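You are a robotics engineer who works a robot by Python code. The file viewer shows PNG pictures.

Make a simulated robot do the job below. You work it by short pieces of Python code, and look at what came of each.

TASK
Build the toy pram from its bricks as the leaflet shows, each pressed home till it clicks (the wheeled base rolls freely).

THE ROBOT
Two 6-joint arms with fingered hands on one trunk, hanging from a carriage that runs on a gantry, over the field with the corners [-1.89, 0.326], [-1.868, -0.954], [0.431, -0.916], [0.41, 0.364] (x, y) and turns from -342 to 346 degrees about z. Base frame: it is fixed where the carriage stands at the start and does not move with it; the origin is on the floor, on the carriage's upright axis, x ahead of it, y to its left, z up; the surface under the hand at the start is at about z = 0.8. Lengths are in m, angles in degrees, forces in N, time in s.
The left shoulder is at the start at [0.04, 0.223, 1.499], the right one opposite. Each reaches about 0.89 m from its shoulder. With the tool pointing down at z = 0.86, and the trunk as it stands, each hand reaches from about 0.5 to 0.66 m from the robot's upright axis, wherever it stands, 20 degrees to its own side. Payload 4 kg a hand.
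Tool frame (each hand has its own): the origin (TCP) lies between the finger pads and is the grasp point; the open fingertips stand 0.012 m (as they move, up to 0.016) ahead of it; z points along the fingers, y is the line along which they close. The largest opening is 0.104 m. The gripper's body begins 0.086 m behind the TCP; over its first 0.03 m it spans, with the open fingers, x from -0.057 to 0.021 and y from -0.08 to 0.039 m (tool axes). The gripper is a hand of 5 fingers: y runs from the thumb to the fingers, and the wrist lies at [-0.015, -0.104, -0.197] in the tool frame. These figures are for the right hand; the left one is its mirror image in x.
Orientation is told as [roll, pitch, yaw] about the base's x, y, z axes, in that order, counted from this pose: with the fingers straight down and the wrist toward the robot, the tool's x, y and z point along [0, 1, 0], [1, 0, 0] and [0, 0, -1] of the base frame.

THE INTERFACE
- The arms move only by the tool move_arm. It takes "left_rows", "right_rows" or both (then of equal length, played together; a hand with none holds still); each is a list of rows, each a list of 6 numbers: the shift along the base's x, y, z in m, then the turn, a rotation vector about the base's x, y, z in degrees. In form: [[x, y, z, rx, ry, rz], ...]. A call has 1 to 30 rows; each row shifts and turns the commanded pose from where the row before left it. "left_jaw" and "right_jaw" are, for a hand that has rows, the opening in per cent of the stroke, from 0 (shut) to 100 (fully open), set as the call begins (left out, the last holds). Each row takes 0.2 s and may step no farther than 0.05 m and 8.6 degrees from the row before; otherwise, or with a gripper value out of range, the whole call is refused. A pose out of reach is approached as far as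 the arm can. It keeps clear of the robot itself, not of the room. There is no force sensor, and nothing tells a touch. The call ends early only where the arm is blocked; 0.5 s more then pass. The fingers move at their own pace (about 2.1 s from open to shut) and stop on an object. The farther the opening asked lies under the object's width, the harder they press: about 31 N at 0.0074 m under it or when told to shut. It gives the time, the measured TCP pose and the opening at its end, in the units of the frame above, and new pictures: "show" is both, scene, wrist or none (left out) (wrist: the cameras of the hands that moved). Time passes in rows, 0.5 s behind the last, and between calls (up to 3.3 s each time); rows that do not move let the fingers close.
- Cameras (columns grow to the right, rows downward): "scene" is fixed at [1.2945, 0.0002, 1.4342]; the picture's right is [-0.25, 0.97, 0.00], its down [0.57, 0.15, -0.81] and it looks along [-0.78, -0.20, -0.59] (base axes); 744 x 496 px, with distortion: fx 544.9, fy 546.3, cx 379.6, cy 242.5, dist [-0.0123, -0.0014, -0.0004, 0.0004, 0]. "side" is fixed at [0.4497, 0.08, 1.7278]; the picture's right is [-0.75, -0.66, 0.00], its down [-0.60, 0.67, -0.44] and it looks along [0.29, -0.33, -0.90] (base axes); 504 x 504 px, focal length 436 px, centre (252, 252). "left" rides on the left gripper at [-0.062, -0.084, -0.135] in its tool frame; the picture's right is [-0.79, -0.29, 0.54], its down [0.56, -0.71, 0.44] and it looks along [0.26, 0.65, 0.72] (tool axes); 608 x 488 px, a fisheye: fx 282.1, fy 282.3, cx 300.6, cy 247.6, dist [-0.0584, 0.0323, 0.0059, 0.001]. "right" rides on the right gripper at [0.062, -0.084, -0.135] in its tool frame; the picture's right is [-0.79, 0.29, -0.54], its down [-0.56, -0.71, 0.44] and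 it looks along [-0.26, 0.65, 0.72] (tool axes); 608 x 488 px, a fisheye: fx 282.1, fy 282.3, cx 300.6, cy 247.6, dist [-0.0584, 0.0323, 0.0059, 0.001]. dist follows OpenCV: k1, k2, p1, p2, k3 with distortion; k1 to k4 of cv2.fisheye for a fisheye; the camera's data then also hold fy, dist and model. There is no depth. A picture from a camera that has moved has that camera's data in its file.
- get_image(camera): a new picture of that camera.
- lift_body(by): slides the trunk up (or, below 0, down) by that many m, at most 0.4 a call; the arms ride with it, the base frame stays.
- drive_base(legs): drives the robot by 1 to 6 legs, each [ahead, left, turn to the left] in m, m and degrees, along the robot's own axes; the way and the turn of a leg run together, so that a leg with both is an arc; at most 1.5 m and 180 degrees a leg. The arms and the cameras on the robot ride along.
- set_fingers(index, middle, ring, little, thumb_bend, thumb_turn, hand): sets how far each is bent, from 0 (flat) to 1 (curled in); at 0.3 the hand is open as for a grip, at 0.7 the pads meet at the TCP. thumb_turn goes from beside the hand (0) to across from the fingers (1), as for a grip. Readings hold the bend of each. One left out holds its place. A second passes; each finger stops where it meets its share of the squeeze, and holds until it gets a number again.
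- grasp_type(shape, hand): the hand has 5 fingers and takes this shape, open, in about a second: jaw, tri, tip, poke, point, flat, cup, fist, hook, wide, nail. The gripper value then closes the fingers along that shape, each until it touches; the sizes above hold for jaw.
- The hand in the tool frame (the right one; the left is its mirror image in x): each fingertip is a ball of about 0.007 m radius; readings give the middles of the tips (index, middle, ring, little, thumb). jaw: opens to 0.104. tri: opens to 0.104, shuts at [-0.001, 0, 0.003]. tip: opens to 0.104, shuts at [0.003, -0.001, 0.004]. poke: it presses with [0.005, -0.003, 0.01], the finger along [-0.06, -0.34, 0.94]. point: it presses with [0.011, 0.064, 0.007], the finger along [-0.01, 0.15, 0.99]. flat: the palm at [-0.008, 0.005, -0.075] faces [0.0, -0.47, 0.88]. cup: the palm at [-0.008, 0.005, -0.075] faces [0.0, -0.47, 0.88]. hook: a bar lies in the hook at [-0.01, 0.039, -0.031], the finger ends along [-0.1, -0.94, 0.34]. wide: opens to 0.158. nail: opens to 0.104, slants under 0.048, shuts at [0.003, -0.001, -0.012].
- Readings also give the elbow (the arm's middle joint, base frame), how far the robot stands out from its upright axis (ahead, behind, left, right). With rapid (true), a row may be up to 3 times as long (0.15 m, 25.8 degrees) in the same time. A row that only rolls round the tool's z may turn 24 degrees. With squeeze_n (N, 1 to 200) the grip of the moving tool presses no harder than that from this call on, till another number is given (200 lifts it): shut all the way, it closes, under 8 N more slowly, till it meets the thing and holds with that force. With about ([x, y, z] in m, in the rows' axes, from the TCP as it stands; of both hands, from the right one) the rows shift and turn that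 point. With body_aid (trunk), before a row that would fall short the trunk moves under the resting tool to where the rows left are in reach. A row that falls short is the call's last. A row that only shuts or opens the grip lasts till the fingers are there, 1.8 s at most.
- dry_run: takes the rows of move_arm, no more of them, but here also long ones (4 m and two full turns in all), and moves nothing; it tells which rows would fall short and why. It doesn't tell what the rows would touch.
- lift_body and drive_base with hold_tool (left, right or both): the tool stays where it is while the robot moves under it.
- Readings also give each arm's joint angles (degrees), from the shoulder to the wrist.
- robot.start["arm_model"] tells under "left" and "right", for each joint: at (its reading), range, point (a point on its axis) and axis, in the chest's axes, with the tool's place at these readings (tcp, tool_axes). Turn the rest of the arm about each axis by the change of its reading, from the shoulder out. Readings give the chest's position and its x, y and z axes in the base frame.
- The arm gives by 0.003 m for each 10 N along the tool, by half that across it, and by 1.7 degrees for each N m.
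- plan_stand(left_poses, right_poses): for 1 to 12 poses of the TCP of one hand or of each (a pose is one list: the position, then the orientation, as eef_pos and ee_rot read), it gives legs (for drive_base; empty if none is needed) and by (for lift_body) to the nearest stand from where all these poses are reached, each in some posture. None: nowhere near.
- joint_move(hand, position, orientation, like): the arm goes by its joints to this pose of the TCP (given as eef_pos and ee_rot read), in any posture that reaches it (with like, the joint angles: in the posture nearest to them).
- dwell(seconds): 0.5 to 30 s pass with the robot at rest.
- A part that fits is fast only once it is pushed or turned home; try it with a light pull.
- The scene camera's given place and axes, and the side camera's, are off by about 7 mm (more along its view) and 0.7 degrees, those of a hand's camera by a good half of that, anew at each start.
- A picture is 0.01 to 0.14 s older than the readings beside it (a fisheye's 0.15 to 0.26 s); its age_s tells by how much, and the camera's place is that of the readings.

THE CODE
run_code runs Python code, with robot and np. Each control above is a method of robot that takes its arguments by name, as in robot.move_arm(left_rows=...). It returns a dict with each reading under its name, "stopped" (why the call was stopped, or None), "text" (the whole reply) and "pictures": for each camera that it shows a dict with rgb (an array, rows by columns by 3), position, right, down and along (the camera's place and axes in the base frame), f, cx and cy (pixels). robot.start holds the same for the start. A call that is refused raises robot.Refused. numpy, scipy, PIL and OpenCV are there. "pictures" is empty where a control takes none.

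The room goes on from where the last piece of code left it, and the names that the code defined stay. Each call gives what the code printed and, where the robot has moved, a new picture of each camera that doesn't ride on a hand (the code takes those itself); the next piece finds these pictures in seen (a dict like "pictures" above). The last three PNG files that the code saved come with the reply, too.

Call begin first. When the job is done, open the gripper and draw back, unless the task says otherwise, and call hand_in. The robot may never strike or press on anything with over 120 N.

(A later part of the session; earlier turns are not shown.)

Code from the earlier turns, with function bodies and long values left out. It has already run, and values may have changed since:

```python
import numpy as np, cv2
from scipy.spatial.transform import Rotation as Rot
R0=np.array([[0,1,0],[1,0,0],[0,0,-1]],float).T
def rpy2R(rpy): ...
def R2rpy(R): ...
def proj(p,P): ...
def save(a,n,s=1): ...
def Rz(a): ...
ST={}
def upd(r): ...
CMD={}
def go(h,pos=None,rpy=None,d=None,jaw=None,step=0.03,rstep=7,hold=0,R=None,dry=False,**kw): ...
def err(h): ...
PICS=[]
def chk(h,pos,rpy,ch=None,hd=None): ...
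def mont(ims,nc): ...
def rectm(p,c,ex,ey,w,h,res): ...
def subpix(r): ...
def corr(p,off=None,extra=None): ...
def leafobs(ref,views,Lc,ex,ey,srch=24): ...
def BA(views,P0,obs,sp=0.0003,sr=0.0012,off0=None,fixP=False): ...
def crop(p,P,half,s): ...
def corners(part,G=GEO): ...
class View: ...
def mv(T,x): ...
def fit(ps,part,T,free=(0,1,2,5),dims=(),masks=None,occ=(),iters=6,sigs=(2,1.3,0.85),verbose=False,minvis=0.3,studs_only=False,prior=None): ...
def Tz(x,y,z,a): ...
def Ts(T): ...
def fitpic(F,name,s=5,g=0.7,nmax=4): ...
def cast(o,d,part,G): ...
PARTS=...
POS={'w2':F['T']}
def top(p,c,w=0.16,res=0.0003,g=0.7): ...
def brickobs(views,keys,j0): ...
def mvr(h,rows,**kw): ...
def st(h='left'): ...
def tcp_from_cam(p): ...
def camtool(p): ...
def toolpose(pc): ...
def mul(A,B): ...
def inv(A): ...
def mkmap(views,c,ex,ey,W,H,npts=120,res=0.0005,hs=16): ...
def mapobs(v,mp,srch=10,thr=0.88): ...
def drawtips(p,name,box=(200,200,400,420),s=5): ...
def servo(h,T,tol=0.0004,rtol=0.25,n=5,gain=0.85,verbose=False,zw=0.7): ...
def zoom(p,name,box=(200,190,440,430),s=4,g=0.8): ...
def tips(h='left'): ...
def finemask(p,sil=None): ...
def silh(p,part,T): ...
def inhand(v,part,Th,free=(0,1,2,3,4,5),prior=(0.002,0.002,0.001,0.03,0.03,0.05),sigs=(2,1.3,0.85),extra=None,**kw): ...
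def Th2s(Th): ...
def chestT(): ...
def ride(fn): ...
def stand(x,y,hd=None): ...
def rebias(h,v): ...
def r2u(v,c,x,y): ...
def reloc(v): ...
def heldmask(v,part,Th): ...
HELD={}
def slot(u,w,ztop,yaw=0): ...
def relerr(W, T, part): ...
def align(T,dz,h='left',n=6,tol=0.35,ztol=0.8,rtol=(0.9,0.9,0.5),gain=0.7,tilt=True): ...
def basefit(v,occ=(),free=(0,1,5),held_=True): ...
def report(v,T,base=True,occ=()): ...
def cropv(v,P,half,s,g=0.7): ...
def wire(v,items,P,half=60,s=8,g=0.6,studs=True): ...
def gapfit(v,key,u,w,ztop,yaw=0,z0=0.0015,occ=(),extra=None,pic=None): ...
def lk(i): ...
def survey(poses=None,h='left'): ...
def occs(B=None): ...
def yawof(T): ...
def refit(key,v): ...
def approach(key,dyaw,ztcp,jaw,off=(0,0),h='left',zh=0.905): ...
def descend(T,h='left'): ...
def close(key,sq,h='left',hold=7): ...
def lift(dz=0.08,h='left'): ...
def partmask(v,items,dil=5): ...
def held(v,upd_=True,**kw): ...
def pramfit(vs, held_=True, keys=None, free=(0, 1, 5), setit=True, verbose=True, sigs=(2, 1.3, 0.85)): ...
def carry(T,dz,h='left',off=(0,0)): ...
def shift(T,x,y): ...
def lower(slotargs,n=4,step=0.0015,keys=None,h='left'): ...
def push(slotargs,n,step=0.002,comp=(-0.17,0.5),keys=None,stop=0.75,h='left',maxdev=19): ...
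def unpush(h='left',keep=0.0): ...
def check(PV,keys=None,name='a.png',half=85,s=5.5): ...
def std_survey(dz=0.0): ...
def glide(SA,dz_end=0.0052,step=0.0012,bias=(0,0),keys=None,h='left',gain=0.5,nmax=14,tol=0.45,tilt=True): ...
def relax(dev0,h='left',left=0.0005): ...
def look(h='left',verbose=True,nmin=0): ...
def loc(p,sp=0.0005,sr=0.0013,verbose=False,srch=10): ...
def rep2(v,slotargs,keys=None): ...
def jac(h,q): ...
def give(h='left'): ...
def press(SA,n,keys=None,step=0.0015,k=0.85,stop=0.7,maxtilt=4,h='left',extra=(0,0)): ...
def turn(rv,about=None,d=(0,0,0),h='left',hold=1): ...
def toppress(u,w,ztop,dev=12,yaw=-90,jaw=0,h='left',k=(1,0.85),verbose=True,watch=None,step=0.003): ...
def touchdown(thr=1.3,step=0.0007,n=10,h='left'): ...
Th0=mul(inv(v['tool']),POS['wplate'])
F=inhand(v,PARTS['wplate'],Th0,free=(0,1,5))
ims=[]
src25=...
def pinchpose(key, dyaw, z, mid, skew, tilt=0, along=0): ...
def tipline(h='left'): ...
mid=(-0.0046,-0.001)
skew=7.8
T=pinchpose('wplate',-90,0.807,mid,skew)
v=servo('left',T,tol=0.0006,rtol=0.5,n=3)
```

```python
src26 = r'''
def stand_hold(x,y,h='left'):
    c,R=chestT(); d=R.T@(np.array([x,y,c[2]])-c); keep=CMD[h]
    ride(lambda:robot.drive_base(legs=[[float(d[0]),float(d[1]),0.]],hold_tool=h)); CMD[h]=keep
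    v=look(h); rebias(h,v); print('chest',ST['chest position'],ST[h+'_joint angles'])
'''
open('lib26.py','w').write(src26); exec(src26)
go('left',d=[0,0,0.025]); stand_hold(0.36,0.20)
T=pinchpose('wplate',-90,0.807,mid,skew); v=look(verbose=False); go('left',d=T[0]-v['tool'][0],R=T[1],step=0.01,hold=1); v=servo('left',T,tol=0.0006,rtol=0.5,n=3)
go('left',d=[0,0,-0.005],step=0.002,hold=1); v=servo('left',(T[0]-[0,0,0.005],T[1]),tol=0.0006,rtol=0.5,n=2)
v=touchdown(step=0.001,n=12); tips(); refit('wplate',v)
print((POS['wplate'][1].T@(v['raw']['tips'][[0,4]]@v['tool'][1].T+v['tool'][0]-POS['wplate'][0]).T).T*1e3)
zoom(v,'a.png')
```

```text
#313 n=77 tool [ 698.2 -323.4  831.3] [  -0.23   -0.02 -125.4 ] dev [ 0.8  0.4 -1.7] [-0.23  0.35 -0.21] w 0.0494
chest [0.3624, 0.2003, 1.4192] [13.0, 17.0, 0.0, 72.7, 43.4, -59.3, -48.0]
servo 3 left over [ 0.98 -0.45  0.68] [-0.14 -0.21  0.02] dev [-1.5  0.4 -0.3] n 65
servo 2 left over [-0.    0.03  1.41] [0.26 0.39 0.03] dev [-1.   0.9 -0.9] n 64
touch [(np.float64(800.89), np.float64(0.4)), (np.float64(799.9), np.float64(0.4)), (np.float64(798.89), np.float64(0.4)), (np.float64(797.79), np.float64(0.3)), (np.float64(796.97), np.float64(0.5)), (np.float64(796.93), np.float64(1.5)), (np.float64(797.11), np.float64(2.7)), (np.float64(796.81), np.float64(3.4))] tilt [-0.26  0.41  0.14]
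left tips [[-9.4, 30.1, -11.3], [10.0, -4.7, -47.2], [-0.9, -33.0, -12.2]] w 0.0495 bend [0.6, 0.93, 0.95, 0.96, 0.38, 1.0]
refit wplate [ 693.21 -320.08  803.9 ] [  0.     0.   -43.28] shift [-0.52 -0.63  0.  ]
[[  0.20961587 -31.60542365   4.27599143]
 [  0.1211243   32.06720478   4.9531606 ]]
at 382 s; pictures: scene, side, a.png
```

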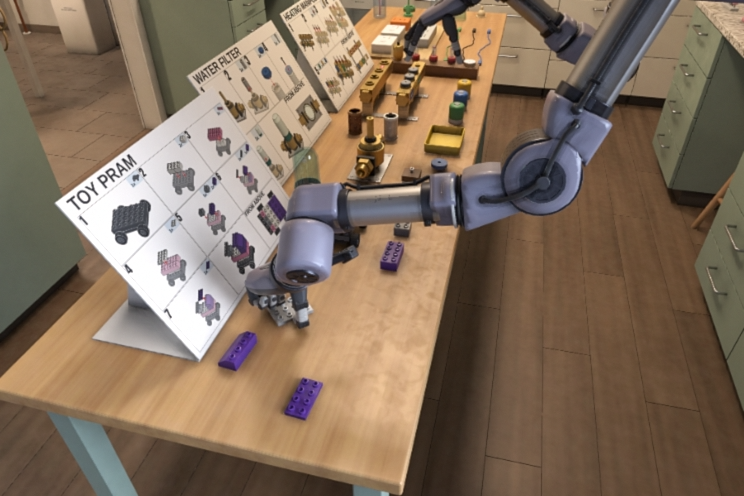

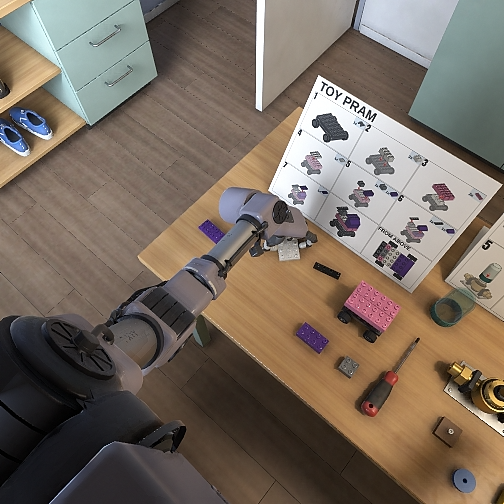

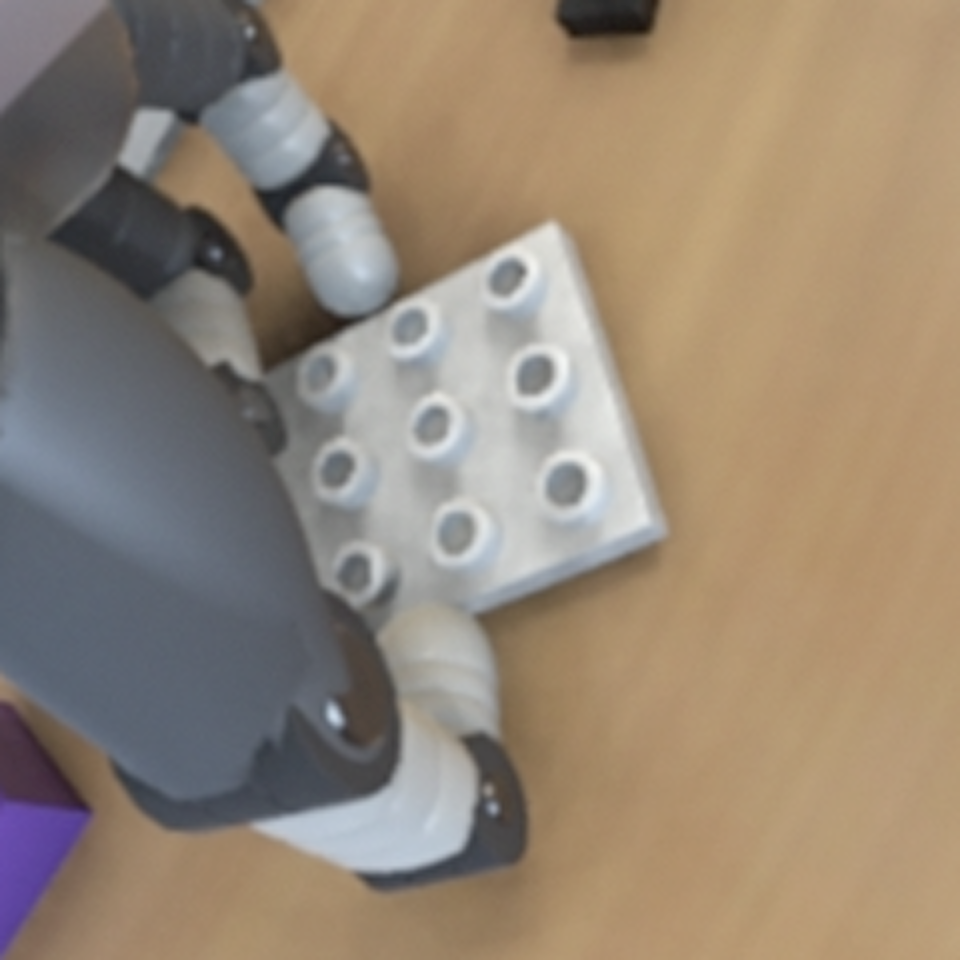

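```python
go('left',jaw=0,squeeze_n=5,hold=5); tips(); v=look(); a=zoom(v,None)
Th0=mul(inv(v['tool']),POS['wplate']); F=inhand(v,PARTS['wplate'],Th0,prior=(.003,.003,.003,.05,.05,.05)); HELD.update(key='wplate',part=PARTS['wplate'],Th=F['T']); print(Th2s(Th0),Th2s(F['T']))
go('left',d=[0,0,0.012],step=0.008,hold=1); v=look(); W=held(v,sigs=(3,2,1.3,0.85),prior=(.003,.003,.004,.1,.1,.05)); print(Th2s(HELD['Th']),Ts(W)); tips()
save(np.hstack([a,zoom(v,None)]),'a.png')
```

```text
left tips [[-8.4, 28.9, -12.1], [9.9, -2.7, -56.2], [0.1, -28.3, -13.0]] w 0.0432 bend [0.63, 0.99, 1.0, 1.0, 0.4, 1.0]
#331 n=62 tool [ 698.1 -323.6  795.3] [   0.53   -0.1  -125.4 ] dev [0.3 0.3 1.8] [-0.17 -0.21 -0.11] w 0.0432
[-5.99  0.01 -8.66] [ 0.03  0.54 82.12] [-6.28  0.04 -9.78] [-0.04  0.85 81.76]
#332 n=65 tool [ 697.2 -323.2  804.9] [   0.57   -0.   -125.41] dev [-0.6  0.7 -0.5] [-0.12 -0.31 -0.12] w 0.0421
[-6.11 -0.5  -7.65] [ 2.13 -0.4  81.63] [ 692.47 -319.18  812.49] [  2.21  -0.96 -43.78]
left tips [[-8.6, 27.3, -11.8], [10.3, -3.1, -56.6], [0.1, -28.3, -13.0]] w 0.0421 bend [0.63, 0.99, 1.0, 1.0, 0.41, 1.0]
at 384 s; pictures: scene, side, a.png
```

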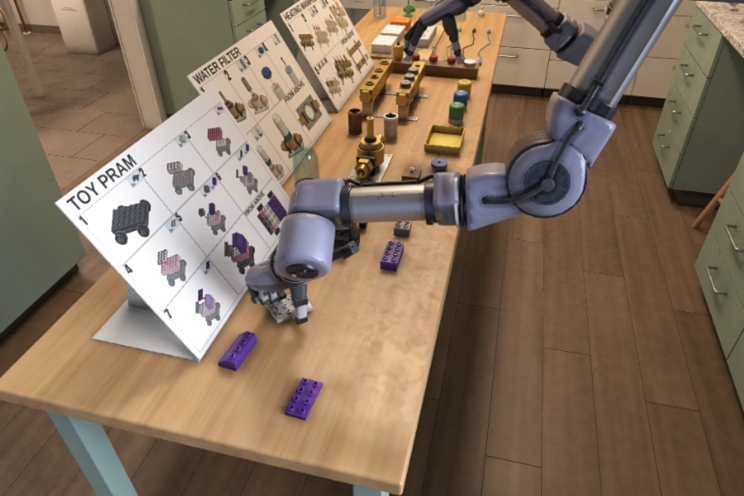

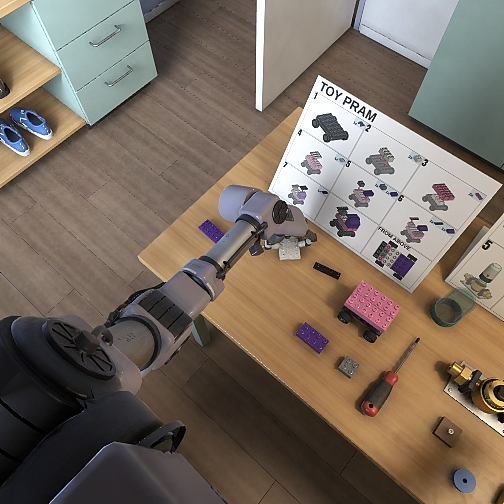

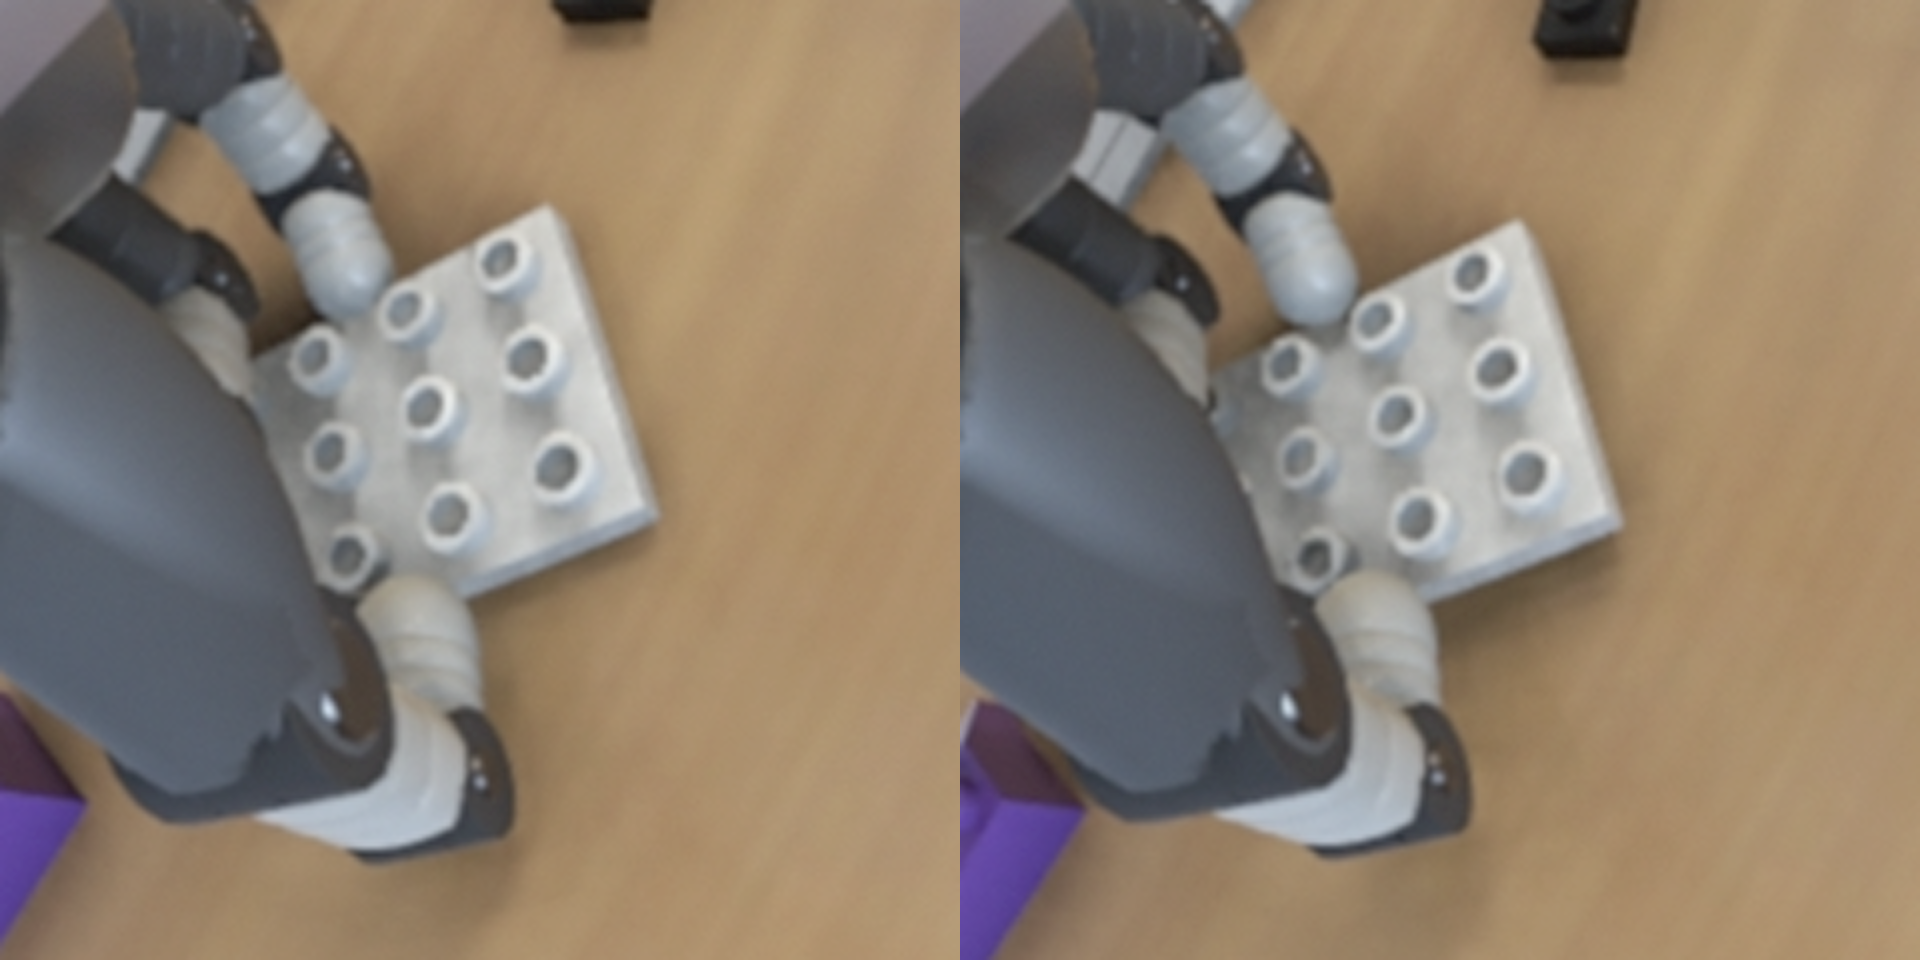

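```python
for i in range(3):
    upd(robot.dwell(seconds=1.5)); v=look(verbose=False); W=held(v,sigs=(2,1.3,0.85),prior=(.003,.003,.004,.1,.1,.05)); print(Th2s(HELD['Th']),Ts(W),ST['left_grip_width'])
```

```text
[-6.28  0.41 -6.4 ] [ 1.9  -1.79 82.62] [ 691.7  -319.7   811.04] [  1.97  -2.28 -42.8 ] 0.042
[-6.61  0.15 -6.79] [ 2.02 -2.33 83.14] [ 691.59 -319.27  811.38] [  2.08  -2.82 -42.28] 0.042
[-6.04  0.08 -5.33] [ 0.38 -2.61 82.42] [ 692.08 -319.55  809.91] [  0.45  -3.1  -43.  ] 0.0413
at 389 s; pictures: scene, side
```

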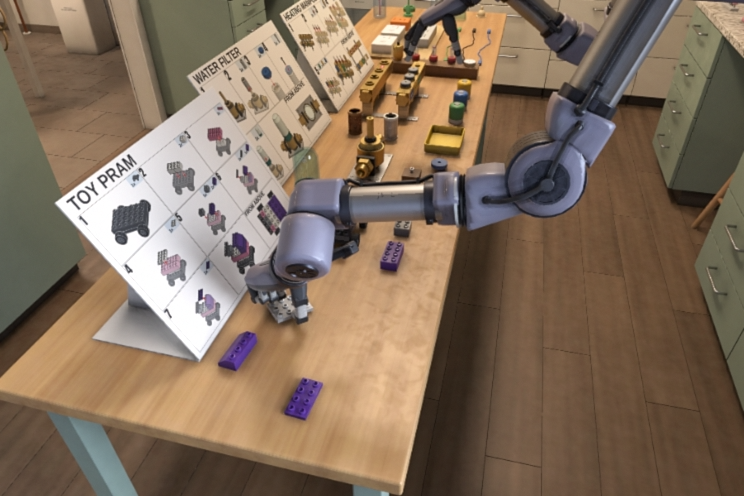

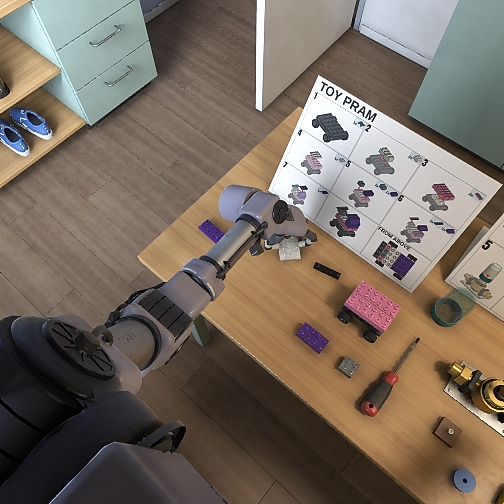

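```python
go('left',d=[0,0,-0.0055],step=0.003,hold=0); v=look(); W=held(v,sigs=(2,1.3,0.85),prior=(.003,.003,.004,.1,.1,.05)); print(Th2s(HELD['Th']),Ts(W),ST['left_grip_width']); a=zoom(v,None)
go('left',jaw=49,hold=3,squeeze_n=200); v=look(); refit('wplate',v); tips(); save(np.hstack([a,zoom(v,None)]),'a.png')
```

```text
#336 n=63 tool [ 696.6 -323.   799.9] [   0.41   -0.   -125.4 ] dev [-1.2  0.9 -0. ] [-0.02 -0.17 -0.11] w 0.0413
[-6.16 -0.45 -6.25] [ 0.91  0.73 82.54] [ 691.84 -319.06  806.13] [  0.96   0.33 -42.86] 0.0413
#337 n=63 tool [ 696.7 -323.   800. ] [   0.48    0.04 -125.41] dev [-1.2  0.9  0. ] [-0.03 -0.25 -0.11] w 0.0509
refit wplate [ 691.89 -320.67  803.9 ] [  0.     0.   -43.19] shift [-1.31 -0.59  0.  ]
left tips [[-9.5, 32.1, -9.9], [10.3, -3.9, -47.0], [-1.2, -33.1, -11.0]] w 0.0509 bend [0.58, 0.93, 0.95, 0.96, 0.38, 1.0]
at 391 s; pictures: scene, side, a.png
```

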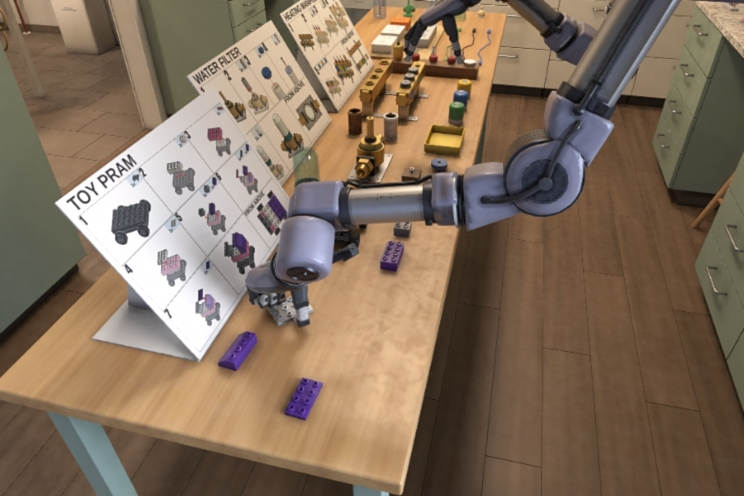

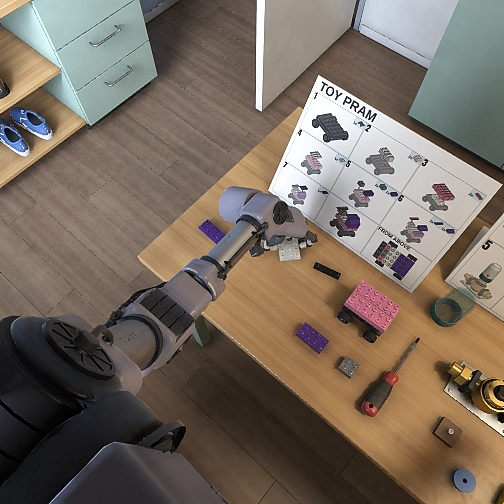

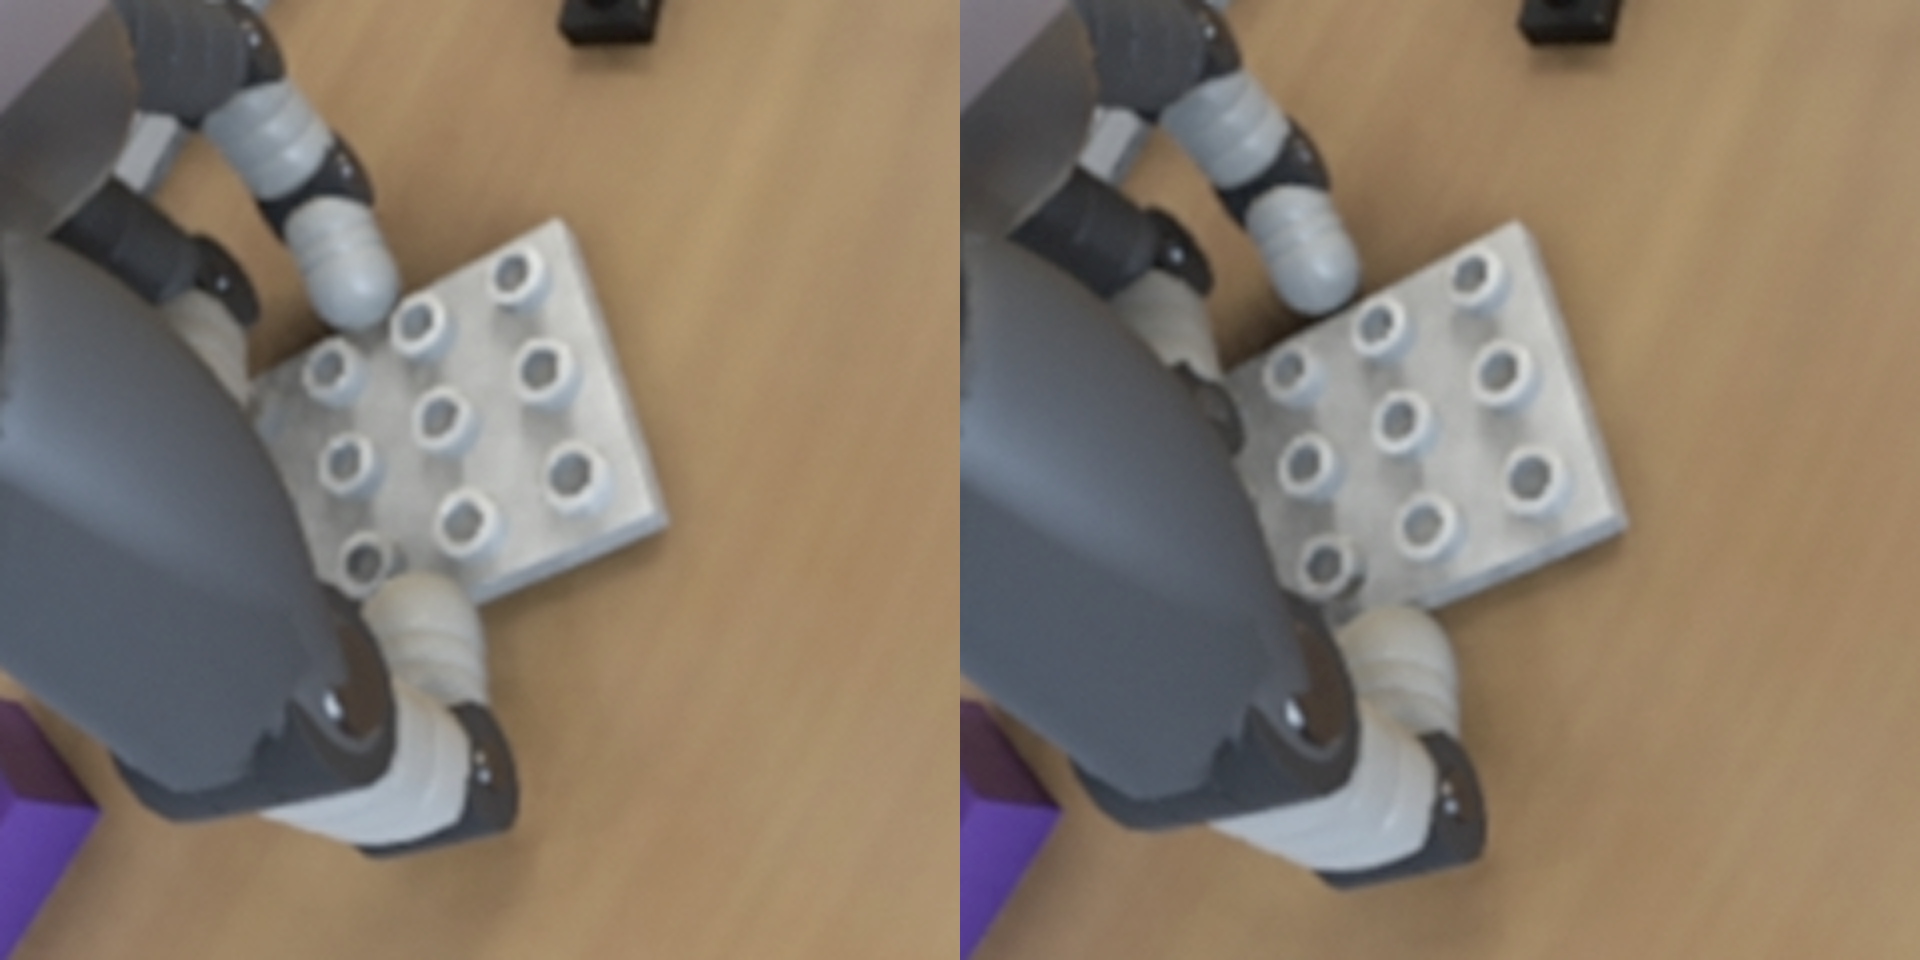

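```python
src27 = r'''
_fm=globals().get('_fm',finemask)
def finemask(p,sil=None):
    if p['tips'][0][2]>-0.004 or p['tips'][1][2]>-0.03: return _fm(p,sil)
    q=camtool(p); m=np.zeros((488,608),np.uint8); cv2.circle(m,(301,248),298,255,-1); m[:3]=0; m[-3:]=0
    o=np.zeros_like(m); I=lambda a:(int(round(a[0])),int(round(a[1]))); ty=p['tips'][4][1]
    s=np.clip((-ty-0.012)/0.016,0,1.4)
    th=np.array([[205,244],[245,264],[268,296],[281,330],[292,338],[300,370],[290,402],[243,394],[185,345]])*s+(1-s)*np.array([[205,242],[245,260],[268,292],[280,322],[291,330],[298,360],[288,392],[243,388],[185,345]])
    cv2.fillPoly(o,[np.round(th).astype(np.int32)],255)
    cv2.fillPoly(o,[np.array([[0,220],[60,225],[180,172],[228,174],[238,215],[245,238],[266,256],[272,300],[215,250],[185,345],[125,410],[100,488],[0,488]])],255)
    t=p['tips'][4]; cv2.line(o,I(proj(q,t+[0,0,0.002])[0]),I(proj(q,t+[0,-0.02,-0.004])[0]),255,34)
    t=p['tips'][0]; u2=proj(q,t+[0,0.018,-0.01])[0]; cv2.line(o,I(proj(q,t+[0,0,0.002])[0]),I(u2),255,27); cv2.line(o,I(u2),(235,195),255,36)
    m[cv2.dilate(o,np.ones((5,5),np.uint8))>0]=0; return m
'''
open('lib27.py','w').write(src27); exec(src27)
Th=HELD['Th']
for i in range(331,337):
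    v=lk(i); F=inhand(v,PARTS['wplate'],Th,sigs=(2,1.3,0.85),prior=(.003,.003,.004,.1,.1,.05)); print(i,Th2s(F['T']),(F['sd'][:3]*1e3).round(2),(PICS[i]['tips'][[0,4]]*1e3).round(1).tolist())
fitpic(F,'b.png')
a=PICS[336]['rgb'].copy(); a[finemask(PICS[336])==0]//=2; zoom(dict(rgb=a,cam='left'),'a.png')
```

```text
331 [ -6.41  -0.57 -10.55] [ 0.42  0.73 82.04] [0.1  0.16 0.23] [[-8.4, 28.9, -12.1], [0.1, -28.3, -13.0]]
332 [-5.72  0.45 -6.37] [ 1.37 -0.65 81.61] [0.1  0.16 0.23] [[-8.6, 27.3, -11.8], [0.1, -28.3, -13.0]]
333 [-6.25  0.51 -6.27] [ 1.73 -1.76 82.62] [0.09 0.14 0.2 ] [[-8.6, 27.3, -11.8], [-0.8, -27.7, -12.7]]
334 [-6.39  0.71 -6.04] [ 1.54 -2.45 83.09] [0.09 0.14 0.21] [[-8.6, 27.3, -11.8], [-0.8, -27.7, -12.7]]
335 [-6.14 -0.14 -5.67] [ 0.46 -2.73 82.49] [0.09 0.13 0.2 ] [[-8.2, 27.4, -12.0], [-0.9, -28.4, -11.8]]
336 [-5.92  0.17 -5.46] [ 0.44  0.58 82.38] [0.1  0.14 0.2 ] [[-8.2, 27.4, -12.0], [-0.9, -28.4, -11.8]]
at 391 s; pictures: b.png, a.png
```

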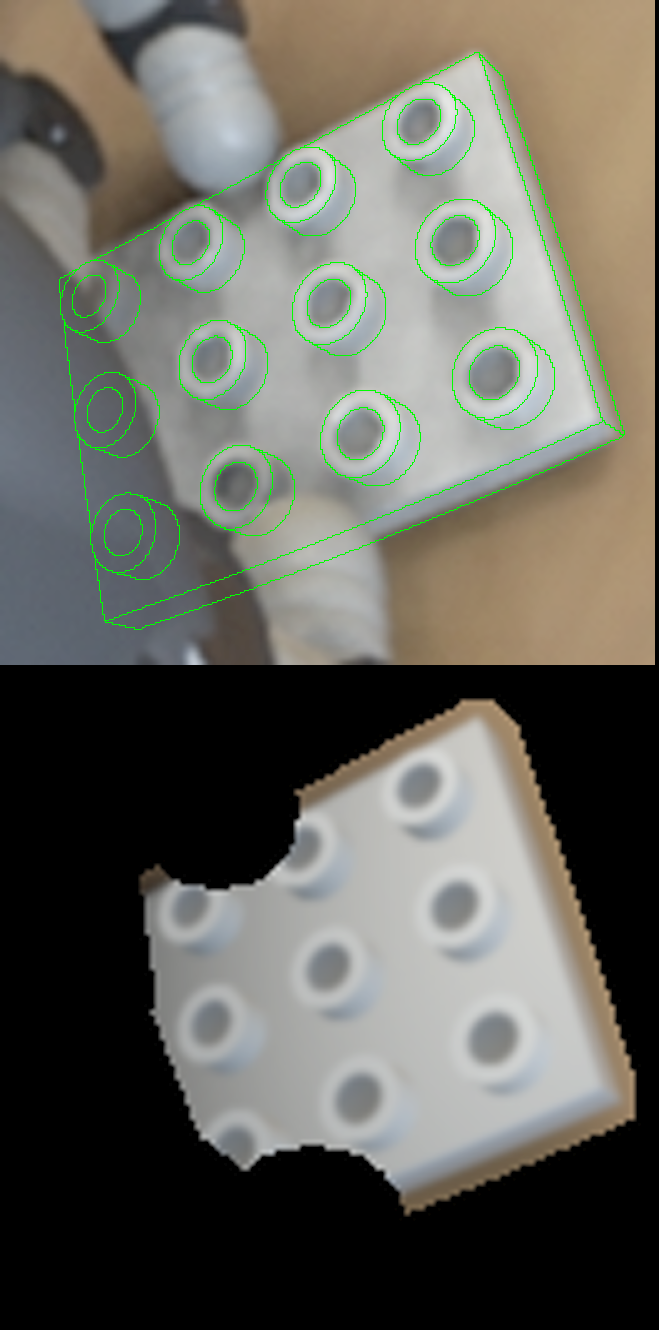

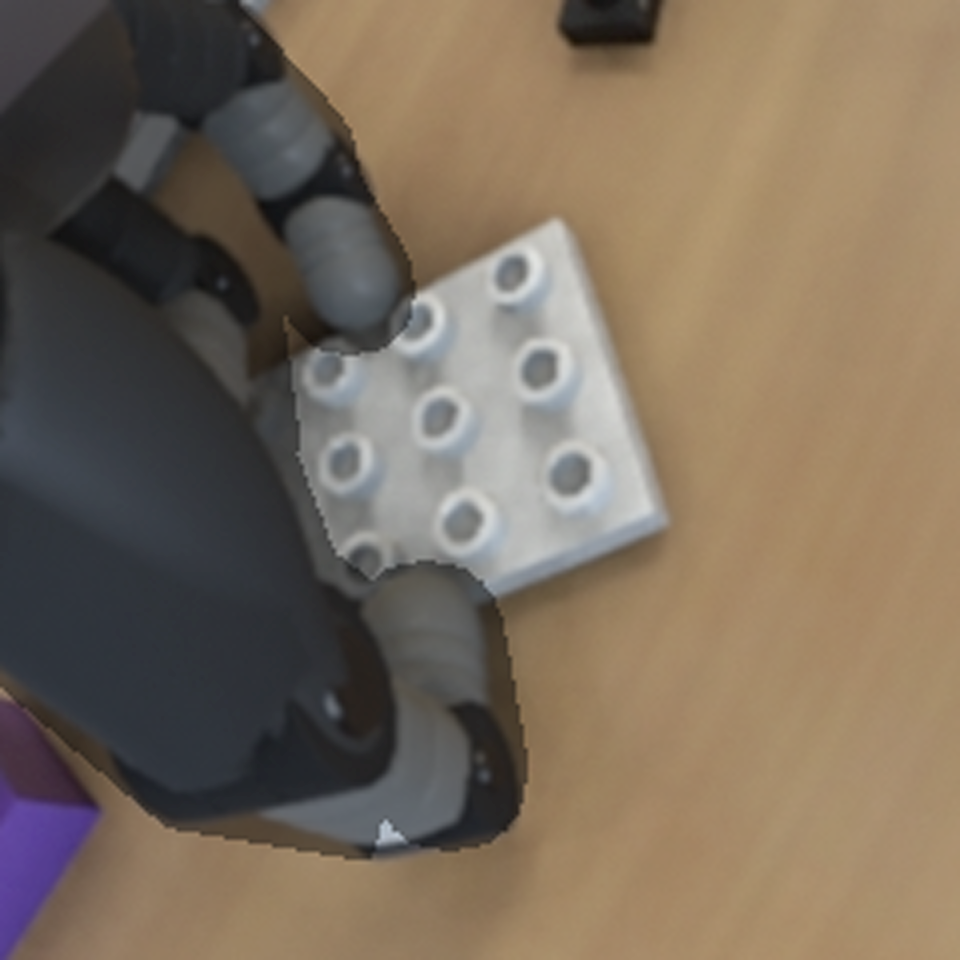

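```python
go('left',d=[0,0,0.004],hold=0,jaw=48); v=look(); refit('wplate',v)
mid=(-0.0046,-0.0005)
T=pinchpose('wplate',-90,0.8015,mid,skew); v=servo('left',T,tol=0.0006,rtol=0.5,n=4)
v=touchdown(step=0.001,n=12); tips()
go('left',jaw=0,squeeze_n=5,hold=5); tips(); v=look()
PR=(.003,.003,.004,.1,.1,.05)
Th0=mul(inv(v['tool']),POS['wplate']); F=inhand(v,PARTS['wplate'],Th0,prior=PR); HELD.update(key='wplate',part=PARTS['wplate'],Th=F['T']); print(Th2s(Th0),Th2s(F['T']))
def mon():
    v=look(verbose=False); W=held(v,sigs=(2,1.3,0.85),prior=PR); print(ST['clock'],Th2s(HELD['Th']),Ts(W),(v['raw']['tips'][[0,4]]*1e3).round(1).tolist(),ST['left_grip_width']); return v
go('left',d=[0,0,0.010],step=0.008,hold=1); mon()
for i in range(6):
    s=1 if i%2 else -1; go('left',d=[0.03*s,0,0],step=0.015,hold=8); v=mon()
zoom(v,'a.png')
```

```text
#338 n=64 tool [ 696.7 -323.1  802.7] [   0.52    0.04 -125.43] dev [-1.1  0.8 -1.2] [-0.06 -0.29 -0.13] w 0.0509
refit wplate [ 691.97 -320.68  803.9 ] [  0.     0.   -43.28] shift [ 0.07 -0.01  0.  ]
servo 4 left over [-0.44 -0.65  0.8 ] [ 0.26  0.45 -0.06] dev [-0.5  1.2  0.3] n 65
touch [(np.float64(800.56), np.float64(1.2)), (np.float64(799.6), np.float64(1.2)), (np.float64(797.96), np.float64(0.6)), (np.float64(797.54), np.float64(1.2)), (np.float64(797.18), np.float64(1.8)), (np.float64(797.22), np.float64(2.9)), (np.float64(796.94), np.float64(3.6)), (np.float64(796.54), np.float64(4.2)), (np.float64(796.52), np.float64(5.2)), (np.float64(796.61), np.float64(6.3))] tilt [-0.36  0.4   0.14]
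left tips [[-8.5, 30.1, -11.7], [10.3, -3.9, -47.0], [-0.8, -33.0, -11.8]] w 0.0495 bend [0.6, 0.93, 0.95, 0.96, 0.38, 1.0]
left tips [[-9.1, 27.1, -12.9], [10.1, -2.8, -55.0], [-0.6, -29.5, -13.5]] w 0.0428 bend [0.64, 0.98, 1.0, 1.0, 0.4, 1.0]
#355 n=62 tool [ 695.4 -326.9  794.6] [   0.53   -0.26 -125.38] dev [-0.9 -2.5  4.2] [-0.42 -0.02  0.11] w 0.0428
[-6.31 -2.98 -9.38] [ 0.19  0.56 82.1 ] [ -6.51  -1.17 -10.37] [ 0.13  0.77 81.71]
402.1 [-6.2  -1.45 -6.55] [ 1.29  0.78 81.52] [ 691.95 -319.6   806.31] [  1.37   0.27 -43.88] [[-7.2, 26.9, -12.4], [-0.5, -29.2, -12.9]] 0.0407
404.2 [-6.11 -1.38 -6.59] [ 2.09  0.19 81.15] [ 661.7  -319.19  808.06] [  2.16  -0.33 -44.24] [[-8.0, 26.7, -10.9], [-0.5, -29.2, -12.9]] 0.04
406.5 [-6.22 -1.49 -6.7 ] [ 2.14  0.38 81.05] [ 690.73 -320.28  808.57] [  2.25  -0.13 -44.37] [[-8.0, 26.7, -10.9], [-0.5, -29.2, -12.9]] 0.0399
408.6 [-6.23 -0.96 -5.64] [ 1.39 -0.47 81.8 ] [ 660.57 -319.93  806.5 ] [  1.47  -0.99 -43.58] [[-8.3, 25.7, -11.0], [-1.5, -27.9, -12.9]] 0.04
410.7 [-6.23 -0.93 -5.56] [ 1.29 -0.34 81.76] [ 690.91 -320.32  806.52] [  1.39  -0.85 -43.63] [[-8.3, 25.7, -11.0], [0.1, -29.4, -12.3]] 0.0395
412.8 [-6.21 -1.02 -5.68] [ 1.53  0.39 81.91] [ 660.56 -318.93  806.15] [  1.6   -0.11 -43.48] [[-8.2, 26.3, -11.9], [0.5, -29.2, -11.8]] 0.0395
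414.9 [-5.74 -1.84 -4.92] [-0.54  0.11 81.54] [ 692.26 -318.38  805.49] [ -0.43  -0.38 -43.9 ] [[-8.2, 26.3, -11.9], [0.5, -29.2, -11.8]] 0.0394
at 415 s; pictures: scene, side, a.png
```

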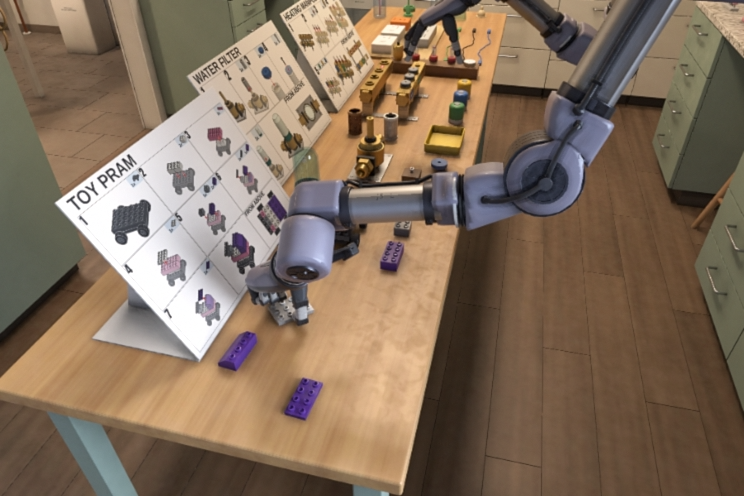

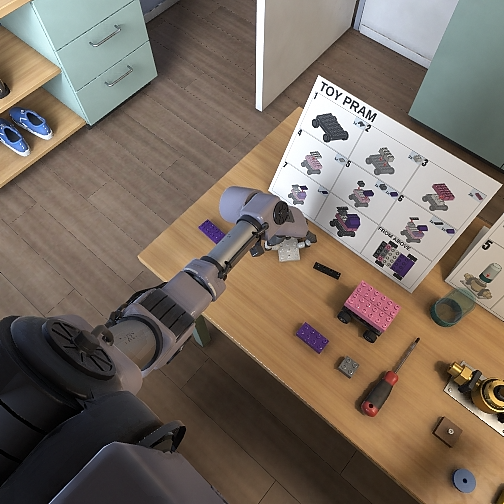

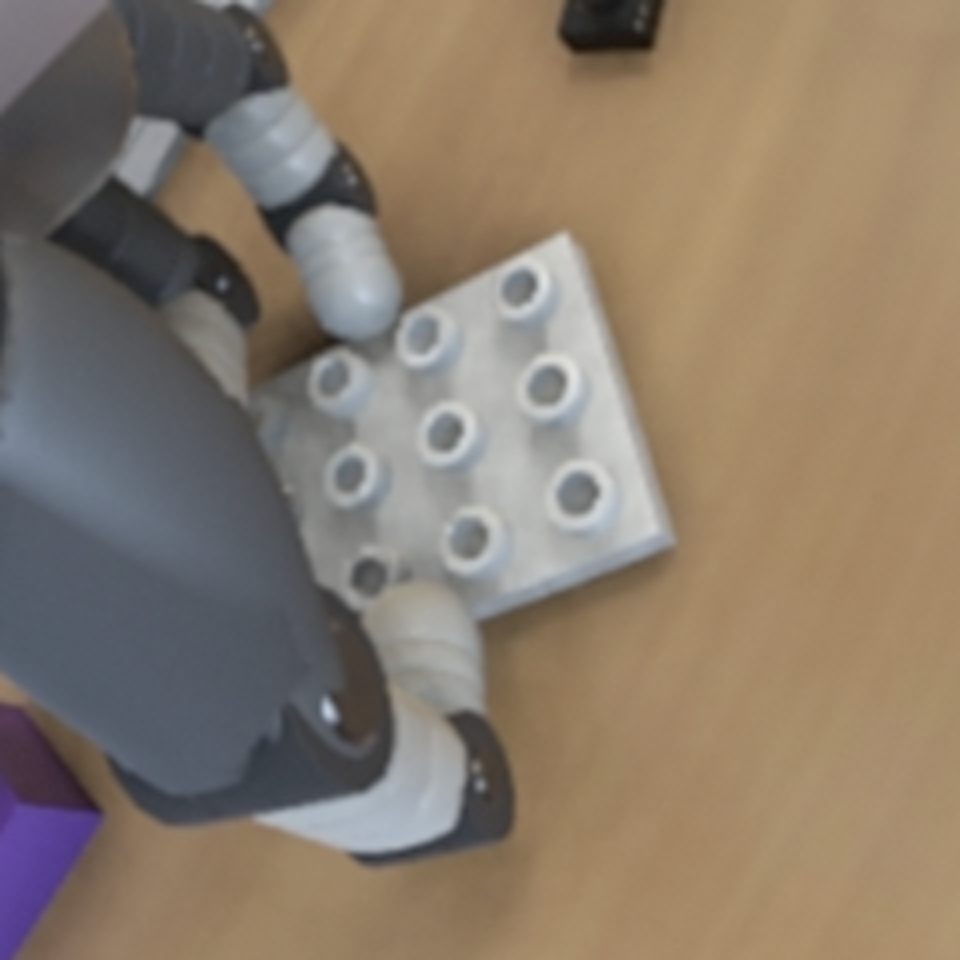

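```python
go('left',d=[0,0,0.002],hold=0)
for i in range(8):
    s=1 if i%2 else -1; go('left',d=[0.03*s,0,0],step=0.015,hold=8); v=mon()
    if ST['left_grip_width']<0.034: break
zoom(v,'a.png')
```

```text
417.5 [-6.01 -2.47 -5.14] [-0.43 -3.18 81.71] [ 661.88 -319.05  807.77] [ -0.35  -3.64 -43.69] [[-8.0, 25.4, -11.9], [0.5, -29.2, -11.8]] 0.0393
419.6 [-6.49 -2.13 -5.73] [ 1.09 -2.83 82.48] [ 692.05 -317.83  808.27] [  1.13  -3.32 -42.96] [[-7.7, 26.3, -12.1], [-0.8, -28.9, -12.4]] 0.0392
421.9 [-5.82 -2.18 -5.65] [ 1.3  -3.57 81.07] [ 661.55 -317.46  808.62] [  1.36  -4.05 -44.32] [[-7.7, 26.3, -12.1], [-0.1, -28.4, -12.7]] 0.0385
424.6 [-4.98 -1.6  -1.95] [ 0.39  0.59 80.36] [ 691.73 -318.73  806.03] [  0.4    0.08 -45.08] [[-7.8, 21.0, -12.1], [-0.5, -25.6, -13.0]] 0.0326
at 425 s; pictures: scene, side, a.png
```

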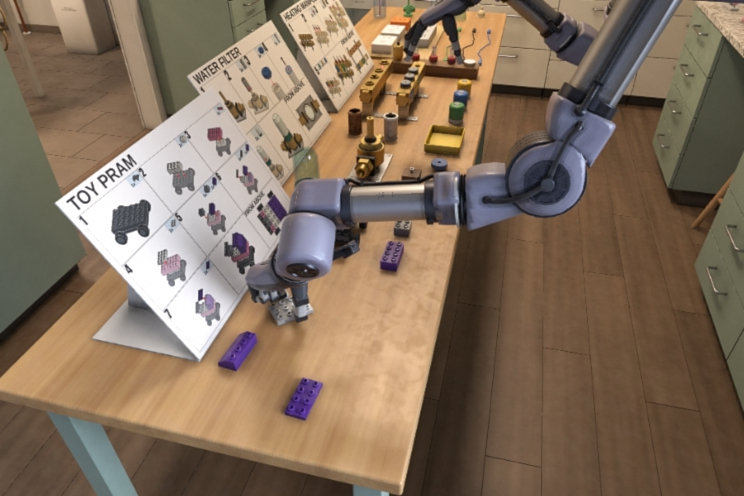

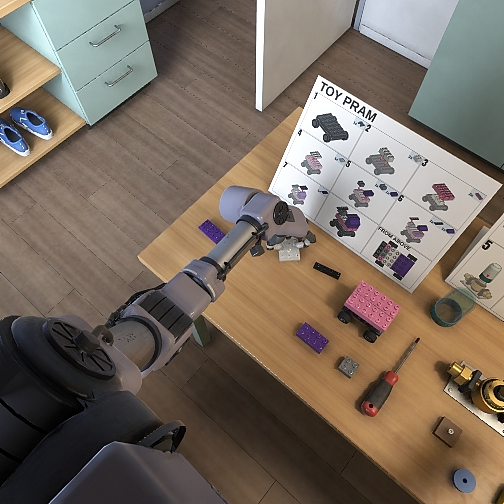

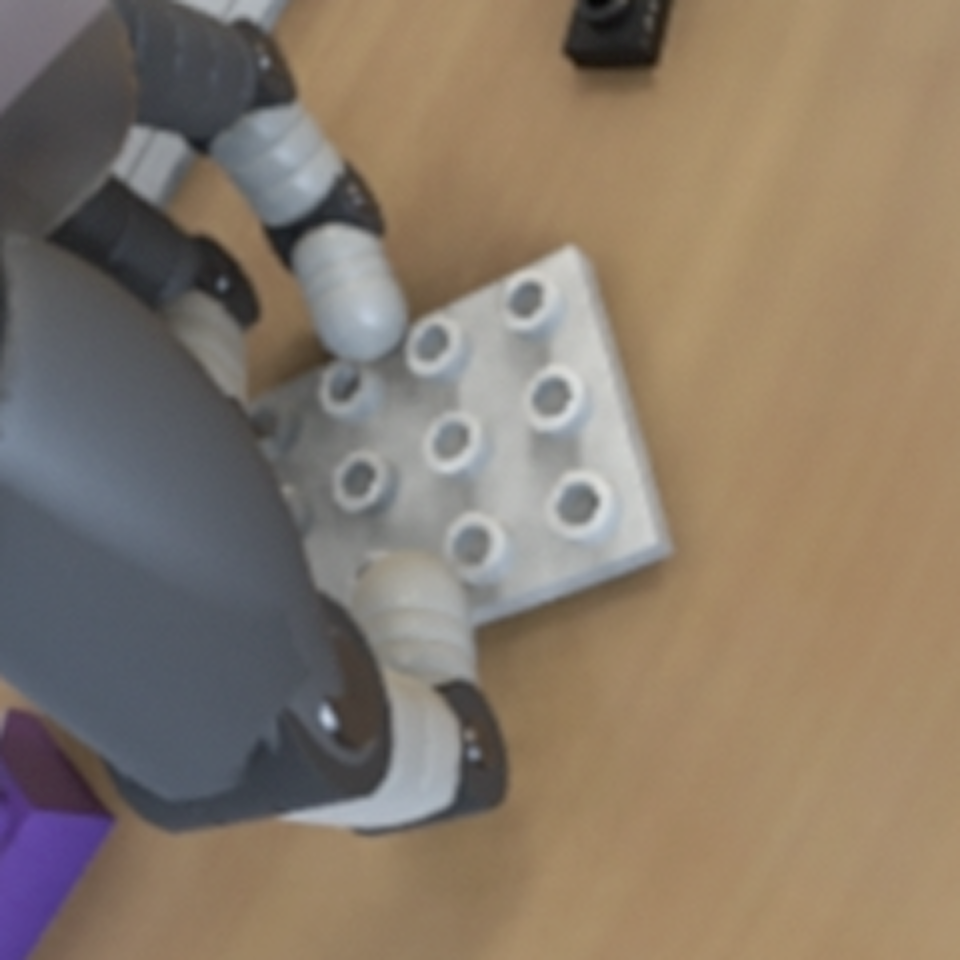

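```python
go('left',d=[0,0,-0.0025],hold=0); go('left',jaw=48,hold=4,squeeze_n=200); v=look(); F=refit('wplate',v)
SA=(0.5,0,0.0448,-90); TG=slot(*SA)
Thx=(np.array([-0.0061,-0.0005,-0.0064]),R0.T@Rot.from_euler('xyz',[1.5,0,81.7],degrees=True).as_matrix())
G=mul((TG[0]+[0,0,0.014],TG[1]),inv(Thx)); print(G[0],R2rpy(G[1]),chk('left',G[0],R2rpy(G[1])))
go('left',G[0],R=G[1],dry=True,step=0.04)
```

```text
#367 n=64 tool [ 694.9 -322.5  800.2] [   0.52    0.   -125.39] dev [-1.4  1.9  0.4] [-0.19 -0.16  0.1 ] w 0.0495
refit wplate [ 691.39 -319.97  803.9 ] [  0.     0.   -45.01] shift [-0.57  0.72  0.  ]
[ 0.46826118 -0.31321973  0.88239209] [  -0.21658275   -1.48428515 -169.37120387] (array([ 21.,  -6.,   0.,  75.,  31., -87., -76.]), np.float64(0.0), 17, array([ 0.191,  0.185, -0.309]))
every row is in reach
left fingertips at the last pose, as now bent (base frame): [[0.436, -0.308, 0.894], [0.473, -0.321, 0.93], [0.48, -0.336, 0.937], [0.486, -0.351, 0.944], [0.5, -0.305, 0.894]]
at 427 s; pictures: scene, side
```

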